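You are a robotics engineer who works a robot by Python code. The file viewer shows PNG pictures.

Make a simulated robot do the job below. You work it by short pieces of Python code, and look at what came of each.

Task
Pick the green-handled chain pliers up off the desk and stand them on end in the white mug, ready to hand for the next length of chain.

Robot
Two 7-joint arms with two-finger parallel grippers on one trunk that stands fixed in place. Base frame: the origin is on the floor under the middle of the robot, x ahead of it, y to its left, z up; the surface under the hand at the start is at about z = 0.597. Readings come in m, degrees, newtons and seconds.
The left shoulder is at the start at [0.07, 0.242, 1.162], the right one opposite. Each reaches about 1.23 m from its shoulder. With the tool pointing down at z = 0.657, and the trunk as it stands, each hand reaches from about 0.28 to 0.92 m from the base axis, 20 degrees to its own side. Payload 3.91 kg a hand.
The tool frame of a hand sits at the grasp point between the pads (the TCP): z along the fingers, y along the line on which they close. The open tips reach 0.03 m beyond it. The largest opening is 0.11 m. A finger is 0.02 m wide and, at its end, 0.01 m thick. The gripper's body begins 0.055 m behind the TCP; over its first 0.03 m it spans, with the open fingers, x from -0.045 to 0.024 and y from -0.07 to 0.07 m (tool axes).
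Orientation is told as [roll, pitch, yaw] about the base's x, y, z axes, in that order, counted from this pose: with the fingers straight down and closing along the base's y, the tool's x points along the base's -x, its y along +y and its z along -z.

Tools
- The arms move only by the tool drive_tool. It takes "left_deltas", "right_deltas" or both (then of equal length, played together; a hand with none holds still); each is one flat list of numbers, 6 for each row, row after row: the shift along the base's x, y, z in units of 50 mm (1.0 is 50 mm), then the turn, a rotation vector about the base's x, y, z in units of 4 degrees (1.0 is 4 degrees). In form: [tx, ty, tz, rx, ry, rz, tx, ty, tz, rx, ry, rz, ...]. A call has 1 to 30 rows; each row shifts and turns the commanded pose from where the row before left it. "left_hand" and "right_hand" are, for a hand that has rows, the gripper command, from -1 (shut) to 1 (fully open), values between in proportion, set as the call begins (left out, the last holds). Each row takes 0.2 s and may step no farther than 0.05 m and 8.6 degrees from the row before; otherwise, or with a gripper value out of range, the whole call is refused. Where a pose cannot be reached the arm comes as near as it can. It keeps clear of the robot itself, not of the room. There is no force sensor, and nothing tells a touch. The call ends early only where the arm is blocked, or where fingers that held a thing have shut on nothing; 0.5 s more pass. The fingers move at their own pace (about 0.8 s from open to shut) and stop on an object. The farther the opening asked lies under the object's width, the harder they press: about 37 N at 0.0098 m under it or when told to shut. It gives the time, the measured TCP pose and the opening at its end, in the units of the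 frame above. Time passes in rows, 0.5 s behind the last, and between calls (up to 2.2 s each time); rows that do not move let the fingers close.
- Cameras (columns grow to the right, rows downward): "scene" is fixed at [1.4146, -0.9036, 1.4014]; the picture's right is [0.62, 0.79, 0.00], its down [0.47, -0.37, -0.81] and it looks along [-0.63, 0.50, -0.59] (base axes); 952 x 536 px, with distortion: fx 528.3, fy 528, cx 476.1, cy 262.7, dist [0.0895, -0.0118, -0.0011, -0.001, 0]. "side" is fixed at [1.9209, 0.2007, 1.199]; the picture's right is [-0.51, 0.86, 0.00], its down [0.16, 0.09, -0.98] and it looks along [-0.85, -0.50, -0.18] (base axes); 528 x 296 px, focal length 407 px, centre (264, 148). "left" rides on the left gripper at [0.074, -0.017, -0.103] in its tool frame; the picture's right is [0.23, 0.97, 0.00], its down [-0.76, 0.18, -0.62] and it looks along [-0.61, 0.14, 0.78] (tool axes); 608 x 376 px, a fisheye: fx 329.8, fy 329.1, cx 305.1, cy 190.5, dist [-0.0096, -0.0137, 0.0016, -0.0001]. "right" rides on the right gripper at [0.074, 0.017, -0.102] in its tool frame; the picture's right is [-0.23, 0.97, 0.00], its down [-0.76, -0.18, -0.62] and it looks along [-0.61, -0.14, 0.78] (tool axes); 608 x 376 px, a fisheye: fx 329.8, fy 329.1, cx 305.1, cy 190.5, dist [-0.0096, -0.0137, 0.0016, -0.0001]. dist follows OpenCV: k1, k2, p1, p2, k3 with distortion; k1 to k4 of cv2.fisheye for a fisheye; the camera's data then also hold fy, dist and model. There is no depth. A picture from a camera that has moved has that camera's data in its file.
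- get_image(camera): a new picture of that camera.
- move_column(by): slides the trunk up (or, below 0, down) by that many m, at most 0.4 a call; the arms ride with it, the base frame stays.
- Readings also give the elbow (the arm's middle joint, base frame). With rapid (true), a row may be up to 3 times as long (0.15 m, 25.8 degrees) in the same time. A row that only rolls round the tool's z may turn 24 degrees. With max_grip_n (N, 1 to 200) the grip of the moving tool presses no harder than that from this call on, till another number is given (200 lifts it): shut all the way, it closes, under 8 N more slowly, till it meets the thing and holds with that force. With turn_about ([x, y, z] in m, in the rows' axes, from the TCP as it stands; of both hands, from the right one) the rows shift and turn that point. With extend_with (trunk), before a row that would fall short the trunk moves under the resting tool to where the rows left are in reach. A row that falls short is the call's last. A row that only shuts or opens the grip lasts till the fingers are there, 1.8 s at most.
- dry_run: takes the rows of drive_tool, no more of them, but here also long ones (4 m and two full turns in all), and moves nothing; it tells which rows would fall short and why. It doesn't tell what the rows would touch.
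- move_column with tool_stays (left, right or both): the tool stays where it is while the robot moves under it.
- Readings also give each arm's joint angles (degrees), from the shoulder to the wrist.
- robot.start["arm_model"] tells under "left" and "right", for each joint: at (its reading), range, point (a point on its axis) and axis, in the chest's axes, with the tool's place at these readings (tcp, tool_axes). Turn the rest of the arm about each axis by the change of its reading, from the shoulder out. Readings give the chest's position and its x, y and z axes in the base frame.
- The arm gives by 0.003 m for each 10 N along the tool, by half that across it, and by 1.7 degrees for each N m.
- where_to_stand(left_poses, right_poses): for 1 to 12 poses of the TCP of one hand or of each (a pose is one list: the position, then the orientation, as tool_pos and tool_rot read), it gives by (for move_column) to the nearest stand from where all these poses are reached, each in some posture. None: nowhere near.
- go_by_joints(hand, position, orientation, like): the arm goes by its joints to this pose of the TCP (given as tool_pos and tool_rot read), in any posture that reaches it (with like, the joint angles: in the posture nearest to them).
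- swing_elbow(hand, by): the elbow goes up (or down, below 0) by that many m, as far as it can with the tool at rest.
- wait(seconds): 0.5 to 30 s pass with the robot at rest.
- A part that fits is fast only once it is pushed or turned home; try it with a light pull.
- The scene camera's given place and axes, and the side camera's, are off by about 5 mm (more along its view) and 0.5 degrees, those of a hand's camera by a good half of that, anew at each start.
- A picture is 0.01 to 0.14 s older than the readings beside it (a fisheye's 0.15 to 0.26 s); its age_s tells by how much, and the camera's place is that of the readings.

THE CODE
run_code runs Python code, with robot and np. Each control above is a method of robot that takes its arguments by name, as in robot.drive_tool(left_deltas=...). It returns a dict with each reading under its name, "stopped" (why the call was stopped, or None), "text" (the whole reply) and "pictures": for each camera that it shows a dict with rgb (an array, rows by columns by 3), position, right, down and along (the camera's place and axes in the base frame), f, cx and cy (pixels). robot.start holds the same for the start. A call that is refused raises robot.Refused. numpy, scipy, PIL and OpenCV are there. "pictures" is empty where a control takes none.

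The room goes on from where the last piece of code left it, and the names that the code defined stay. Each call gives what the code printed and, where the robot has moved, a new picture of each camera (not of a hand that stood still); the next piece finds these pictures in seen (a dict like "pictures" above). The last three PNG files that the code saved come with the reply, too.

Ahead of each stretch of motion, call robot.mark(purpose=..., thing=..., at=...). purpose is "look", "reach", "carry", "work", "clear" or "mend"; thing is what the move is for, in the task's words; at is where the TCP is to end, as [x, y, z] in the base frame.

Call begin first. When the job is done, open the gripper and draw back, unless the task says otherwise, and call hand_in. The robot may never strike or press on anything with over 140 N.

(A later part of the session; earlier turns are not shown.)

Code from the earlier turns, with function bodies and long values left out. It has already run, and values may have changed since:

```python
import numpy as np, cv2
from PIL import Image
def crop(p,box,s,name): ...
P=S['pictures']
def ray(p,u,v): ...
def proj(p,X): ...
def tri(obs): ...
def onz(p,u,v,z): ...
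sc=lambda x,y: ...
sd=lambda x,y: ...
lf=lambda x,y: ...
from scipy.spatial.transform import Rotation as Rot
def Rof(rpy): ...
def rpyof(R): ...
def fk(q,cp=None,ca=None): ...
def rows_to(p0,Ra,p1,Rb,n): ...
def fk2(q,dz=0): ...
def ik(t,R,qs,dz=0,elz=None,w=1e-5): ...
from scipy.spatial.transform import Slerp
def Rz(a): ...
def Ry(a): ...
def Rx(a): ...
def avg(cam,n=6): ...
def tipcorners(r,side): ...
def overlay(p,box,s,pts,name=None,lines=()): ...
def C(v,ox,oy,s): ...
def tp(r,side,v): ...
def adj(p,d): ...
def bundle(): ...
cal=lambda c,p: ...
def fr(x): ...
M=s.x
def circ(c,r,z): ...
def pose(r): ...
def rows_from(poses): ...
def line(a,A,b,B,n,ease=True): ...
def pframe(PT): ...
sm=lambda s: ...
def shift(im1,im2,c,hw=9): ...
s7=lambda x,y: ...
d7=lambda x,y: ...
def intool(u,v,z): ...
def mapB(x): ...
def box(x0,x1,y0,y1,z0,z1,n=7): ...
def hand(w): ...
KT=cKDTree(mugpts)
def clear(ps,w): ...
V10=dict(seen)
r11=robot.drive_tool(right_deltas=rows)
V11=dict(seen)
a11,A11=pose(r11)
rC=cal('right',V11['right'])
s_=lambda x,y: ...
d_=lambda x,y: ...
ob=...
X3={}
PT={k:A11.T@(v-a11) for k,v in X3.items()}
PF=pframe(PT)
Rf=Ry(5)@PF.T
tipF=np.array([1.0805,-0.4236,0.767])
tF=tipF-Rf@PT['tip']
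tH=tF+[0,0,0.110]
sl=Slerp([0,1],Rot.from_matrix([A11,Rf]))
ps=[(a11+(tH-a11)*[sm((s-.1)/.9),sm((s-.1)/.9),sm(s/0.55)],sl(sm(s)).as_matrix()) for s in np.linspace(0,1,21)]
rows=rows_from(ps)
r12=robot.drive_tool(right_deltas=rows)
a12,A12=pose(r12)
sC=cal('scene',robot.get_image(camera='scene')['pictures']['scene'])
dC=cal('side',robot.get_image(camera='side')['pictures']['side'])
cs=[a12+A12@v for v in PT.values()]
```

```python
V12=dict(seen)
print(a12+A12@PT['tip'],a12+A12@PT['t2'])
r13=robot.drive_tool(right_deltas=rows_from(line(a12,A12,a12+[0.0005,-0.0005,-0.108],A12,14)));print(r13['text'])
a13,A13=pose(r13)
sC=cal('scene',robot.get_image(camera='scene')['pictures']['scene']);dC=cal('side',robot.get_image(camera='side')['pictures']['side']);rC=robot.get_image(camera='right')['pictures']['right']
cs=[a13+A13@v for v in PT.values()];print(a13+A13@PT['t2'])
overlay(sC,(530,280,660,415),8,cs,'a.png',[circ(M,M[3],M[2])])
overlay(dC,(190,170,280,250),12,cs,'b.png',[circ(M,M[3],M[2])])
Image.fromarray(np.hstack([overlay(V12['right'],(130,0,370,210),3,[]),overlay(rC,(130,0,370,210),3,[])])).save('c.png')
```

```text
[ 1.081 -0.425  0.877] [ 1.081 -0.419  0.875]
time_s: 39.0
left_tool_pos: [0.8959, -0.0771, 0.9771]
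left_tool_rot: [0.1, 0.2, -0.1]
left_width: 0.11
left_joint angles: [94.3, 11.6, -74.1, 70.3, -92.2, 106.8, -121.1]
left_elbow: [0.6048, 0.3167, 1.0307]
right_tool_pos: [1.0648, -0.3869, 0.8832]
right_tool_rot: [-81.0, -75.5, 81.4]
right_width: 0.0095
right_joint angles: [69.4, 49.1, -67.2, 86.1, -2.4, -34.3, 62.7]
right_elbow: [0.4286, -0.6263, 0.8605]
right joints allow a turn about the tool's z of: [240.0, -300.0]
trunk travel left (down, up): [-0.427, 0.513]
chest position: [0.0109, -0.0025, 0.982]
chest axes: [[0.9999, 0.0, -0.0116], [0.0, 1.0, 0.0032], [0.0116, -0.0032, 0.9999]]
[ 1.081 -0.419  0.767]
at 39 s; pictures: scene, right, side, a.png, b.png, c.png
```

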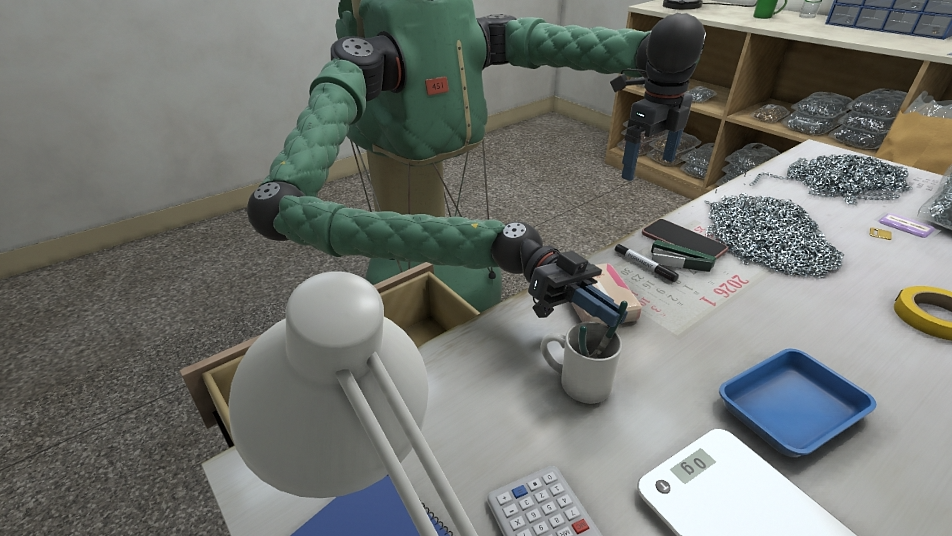

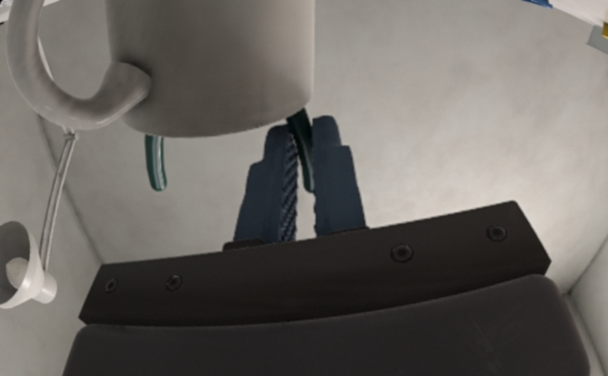

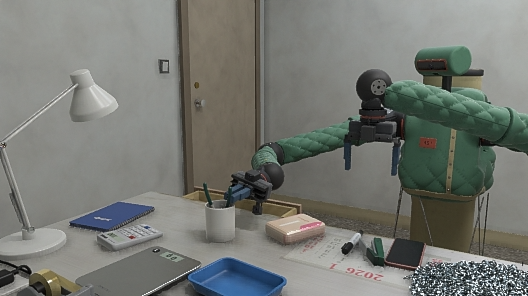

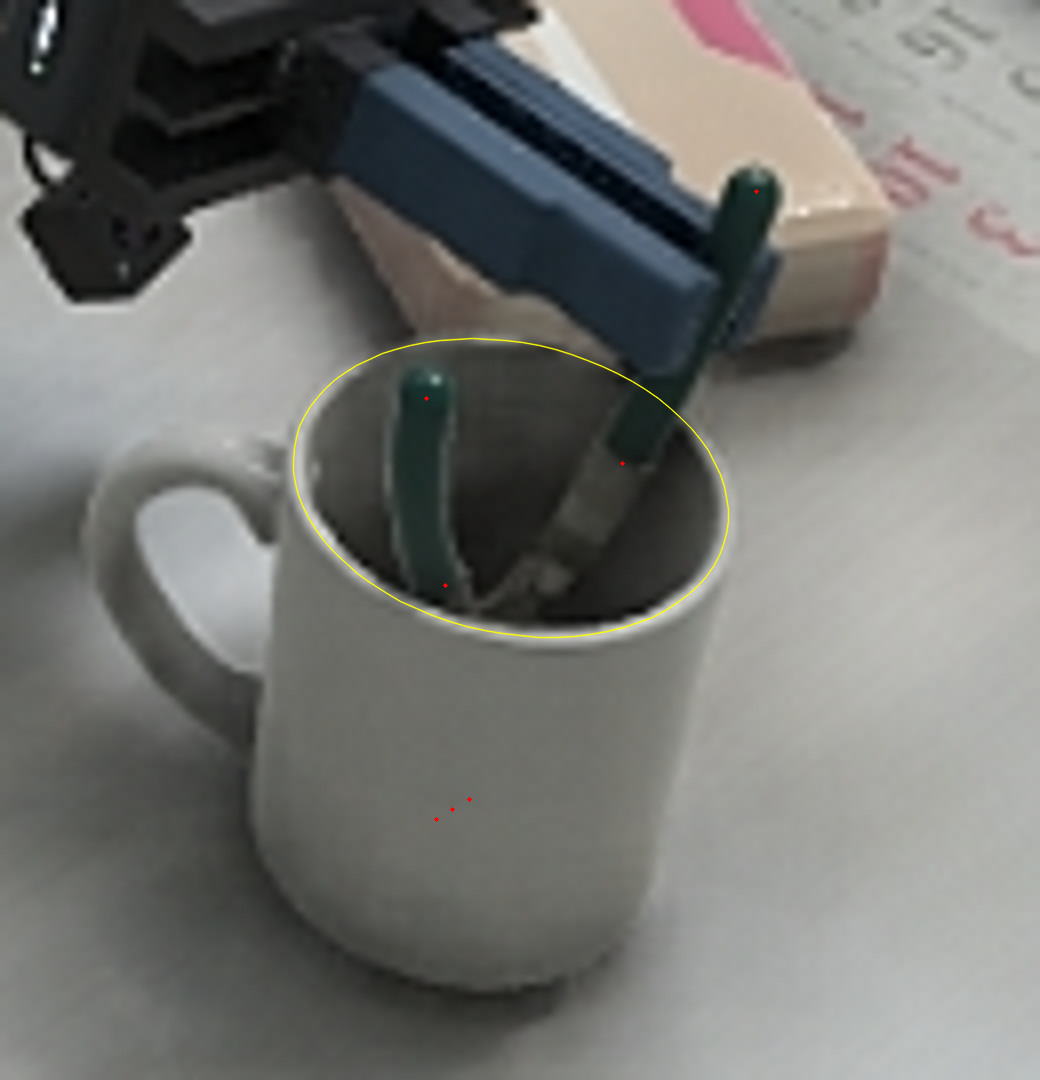

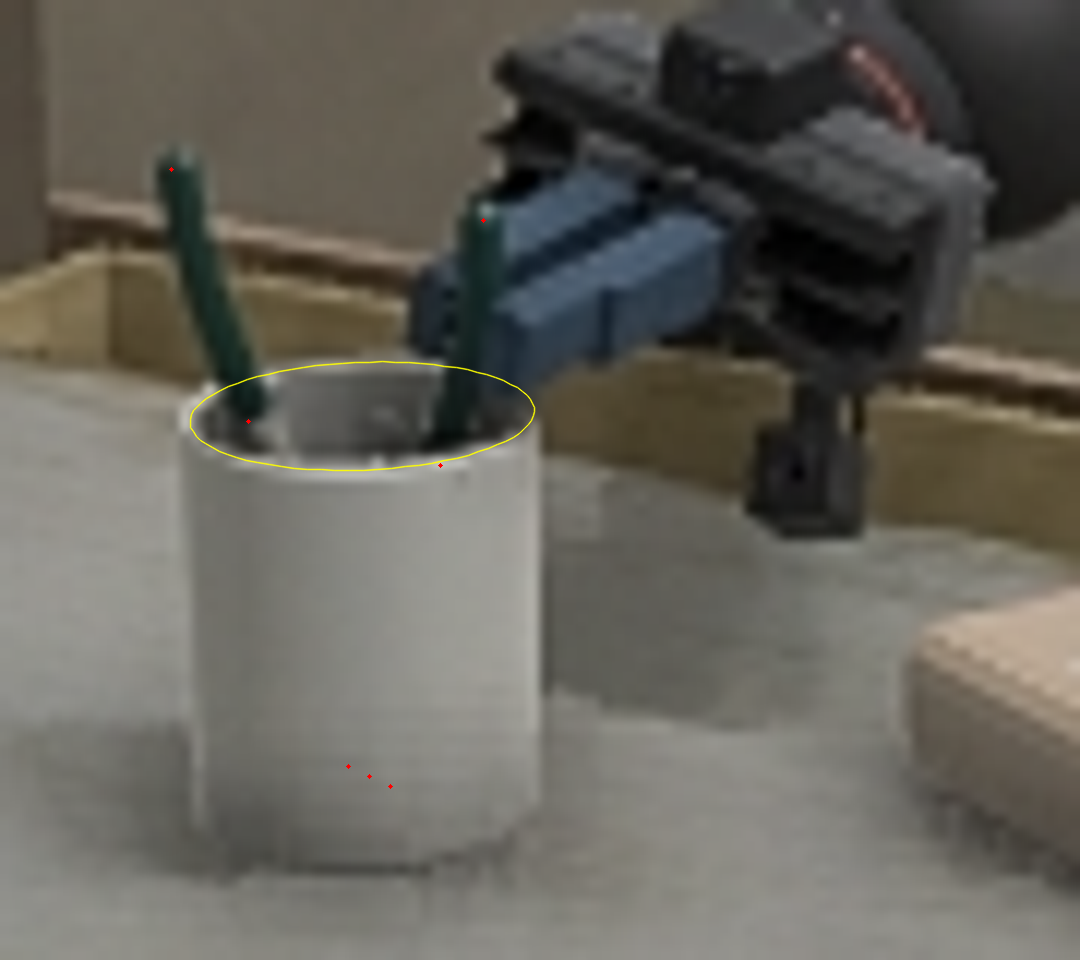

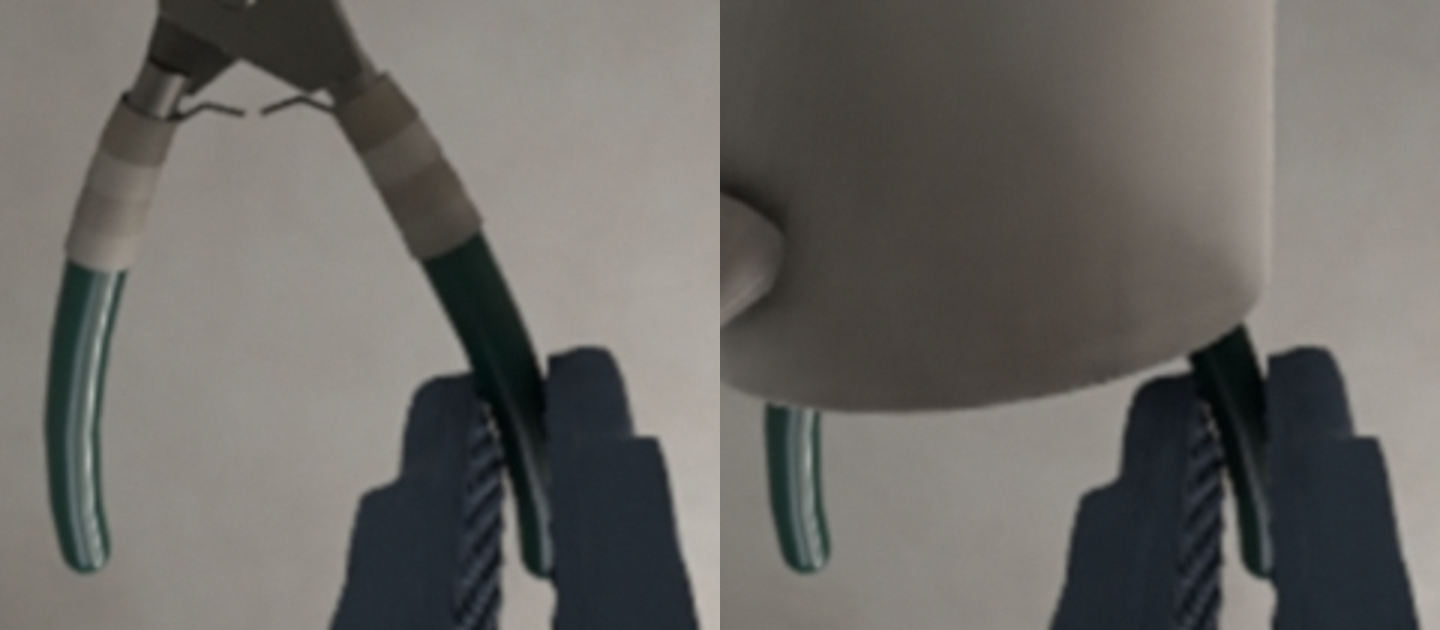

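```python
tE=a13+[-0.13,0,0.08]
robot.mark(purpose="clear",thing="green-handled chain pliers",at=[float(x) for x in tE])
ps=[(a13,A13)]*2+[(a13+(tE-a13)*[sm(s),0,sm((s-.1)/.9)],A13) for s in np.linspace(0,1,11)]
print(robot.dry_run(right_deltas=rows_from(ps))['text'],clear(ps,0.055).min(1))
r14=robot.drive_tool(right_deltas=rows_from(ps),right_hand=0.0);print(r14['text'])
sC=cal('scene',robot.get_image(camera='scene')['pictures']['scene']);dC=cal('side',robot.get_image(camera='side')['pictures']['side'])
overlay(sC,(530,280,660,415),8,[],'a.png',[circ(M,M[3],M[2])])
_=overlay(dC,(190,170,280,250),12,[],'b.png',[circ(M,M[3],M[2])])
```

```text
every row is in reach [15.48  22.255]
time_s: 42.3
left_tool_pos: [0.896, -0.0772, 0.977]
left_tool_rot: [0.1, 0.2, -0.1]
left_width: 0.11
left_joint angles: [94.2, 11.6, -74.2, 70.2, -92.2, 106.8, -121.2]
left_elbow: [0.6048, 0.3167, 1.0307]
right_tool_pos: [0.935, -0.3865, 0.9645]
right_tool_rot: [-80.2, -75.7, 80.2]
right_width: 0.0552
right_joint angles: [71.6, 60.6, -66.4, 107.0, 5.6, -45.7, 60.3]
right_elbow: [0.3551, -0.6965, 0.9031]
right joints allow a turn about the tool's z of: [220.0, -280.0]
trunk travel left (down, up): [-0.427, 0.513]
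chest position: [0.0102, -0.003, 0.9808]
chest axes: [[0.9999, 0.0, -0.0107], [0.0, 1.0, 0.0035], [0.0107, -0.0035, 0.9999]]
at 42 s; pictures: scene, right, side, a.png, b.png
```

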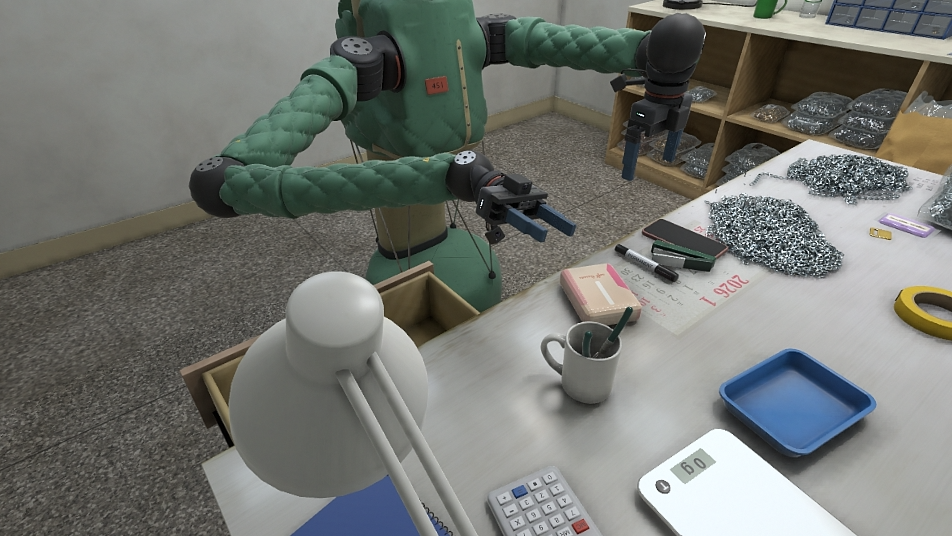

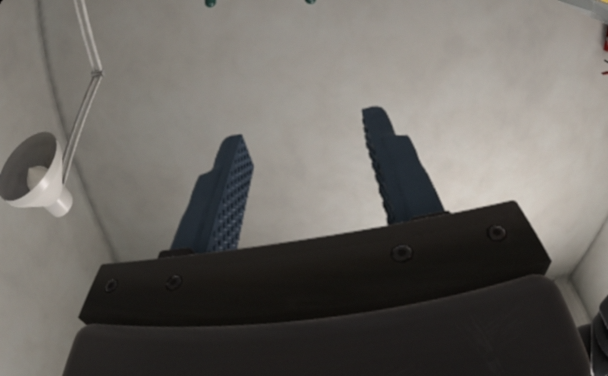

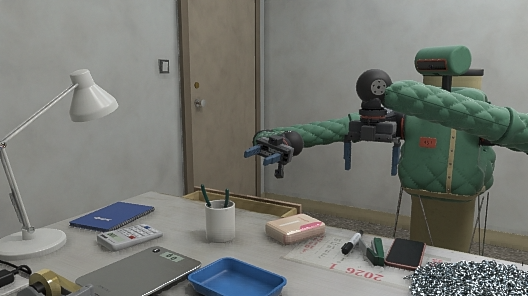

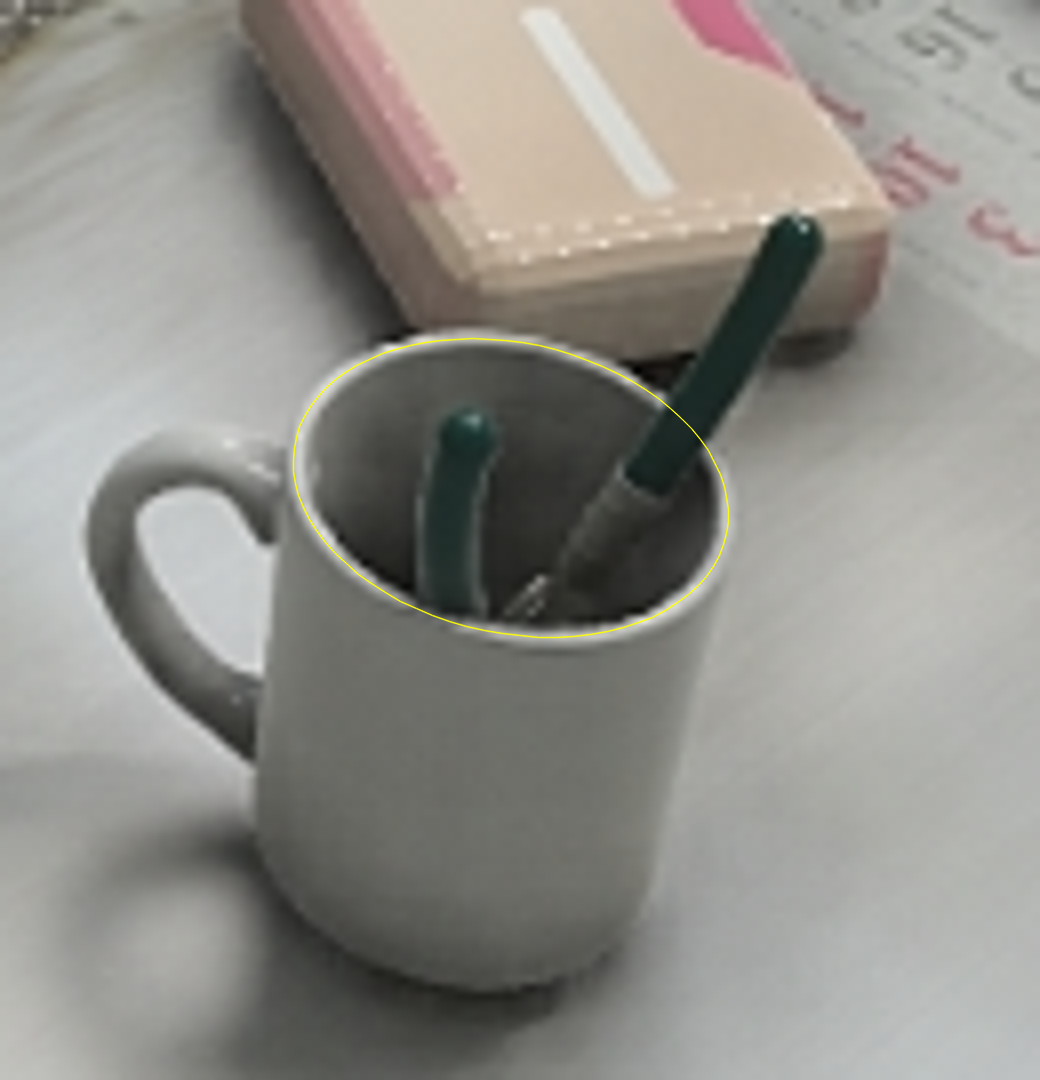

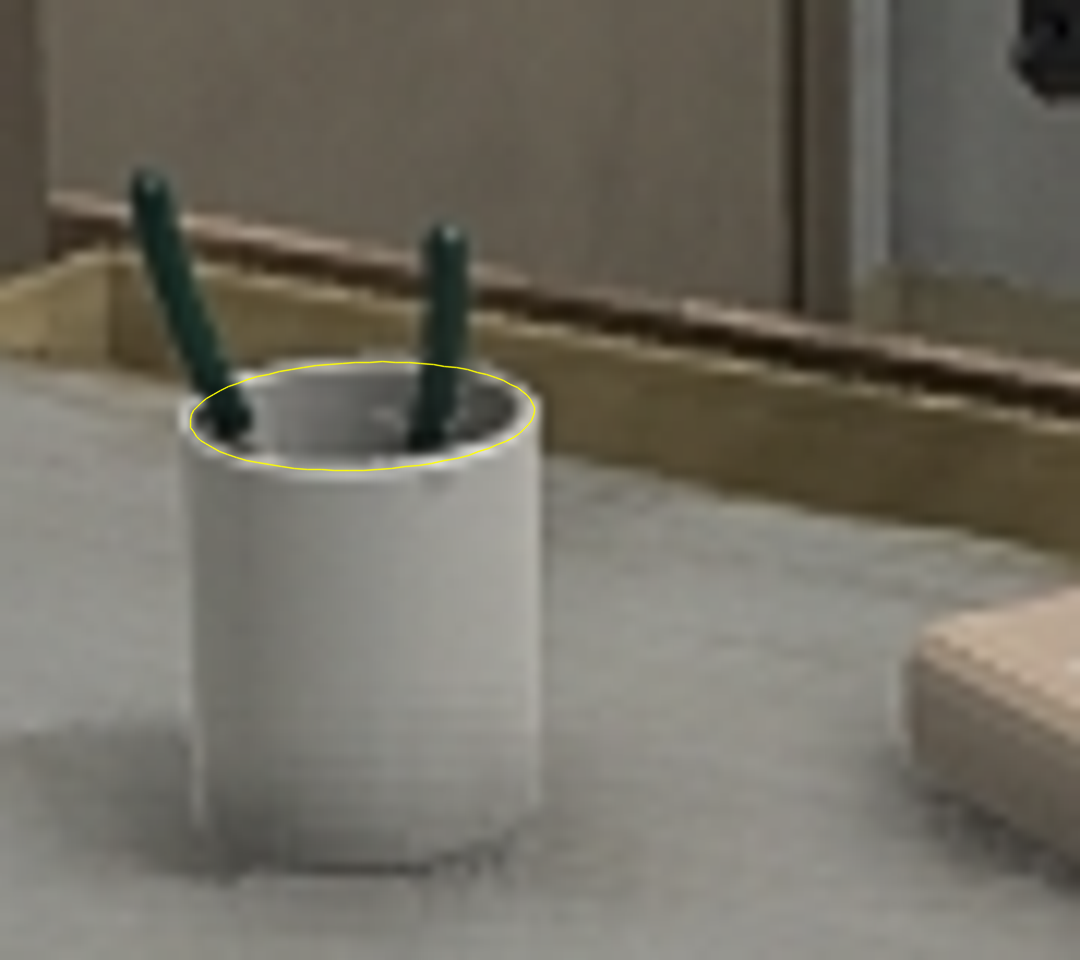

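```python
s_=lambda x,y:(sC,530+x/8-.5,280+y/8-.5);d_=lambda x,y:(dC,190+x/12-.5,170+y/12-.5)
Ae=tri([s_(467,436),d_(150,190)])[0];Be=tri([s_(796,240),d_(446,245)])[0];Bg=tri([s_(643,478),d_(421,468)])[0]
src=np.array([PT['Aend'],PT['Bend'],PT['Bgs']]);dst=np.array([Ae,Be,Bg])
Rr,_=Rot.align_vectors(dst-dst.mean(0),src-src.mean(0))
print(Ae,Be,'tip',Rr.apply(PT['tip']-src.mean(0))+dst.mean(0),'lean',np.degrees(np.arccos(Rr.apply(PF[:,2])[2])))
robot.wait(seconds=1.0)
sE=robot.get_image(camera='scene')['pictures']['scene']
print(shift(sC['rgb'],sE['rgb'],(628,312),8),shift(sC['rgb'],sE['rgb'],(588,336),6))
d=np.abs(cv2.GaussianBlur(sE['rgb'].astype(np.float32),(0,0),1)-cv2.GaussianBlur(P['scene']['rgb'].astype(np.float32),(0,0),1)).max(2)
Image.fromarray(np.clip(d*4,0,255).astype(np.uint8)).save('a.png')
```

```text
[ 1.102 -0.466  0.905] [ 1.104 -0.384  0.905] tip [ 1.078 -0.424  0.768] lean 10.115784216087702
(array([0., 0.]), 1.0) (array([0., 0.]), 1.0)
at 43 s; pictures: scene, side, a.png
```

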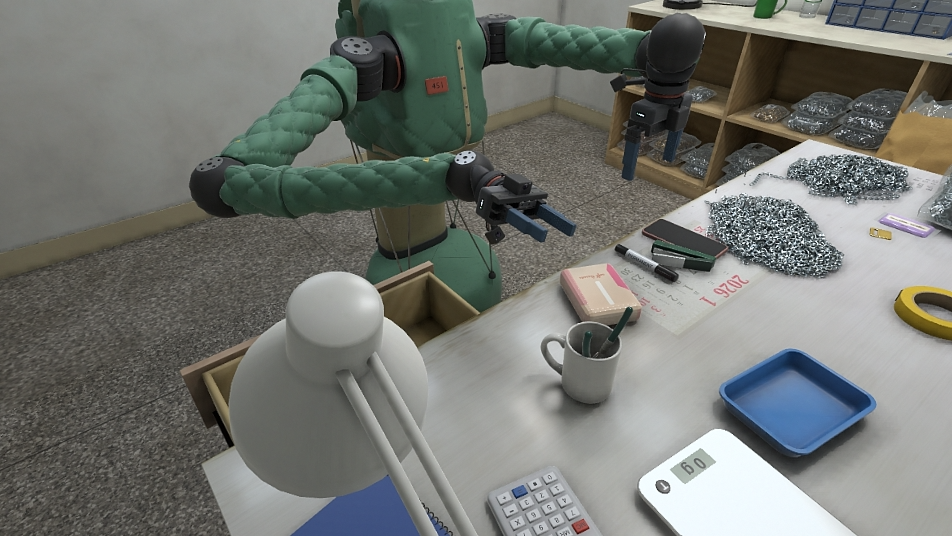

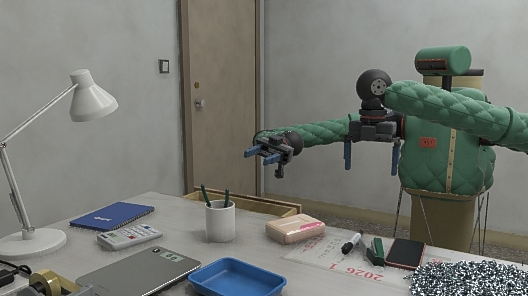

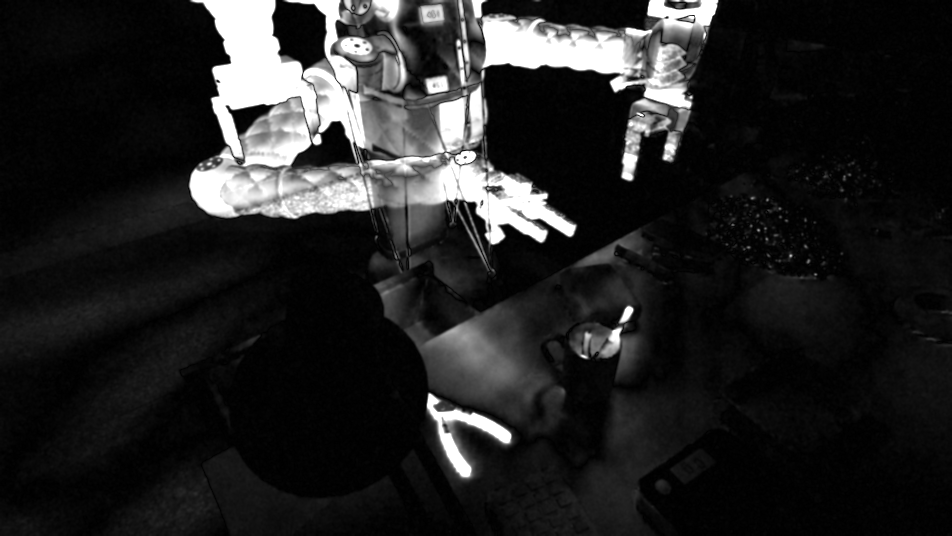

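Request:
hand_in()

```text
Handed in.
```

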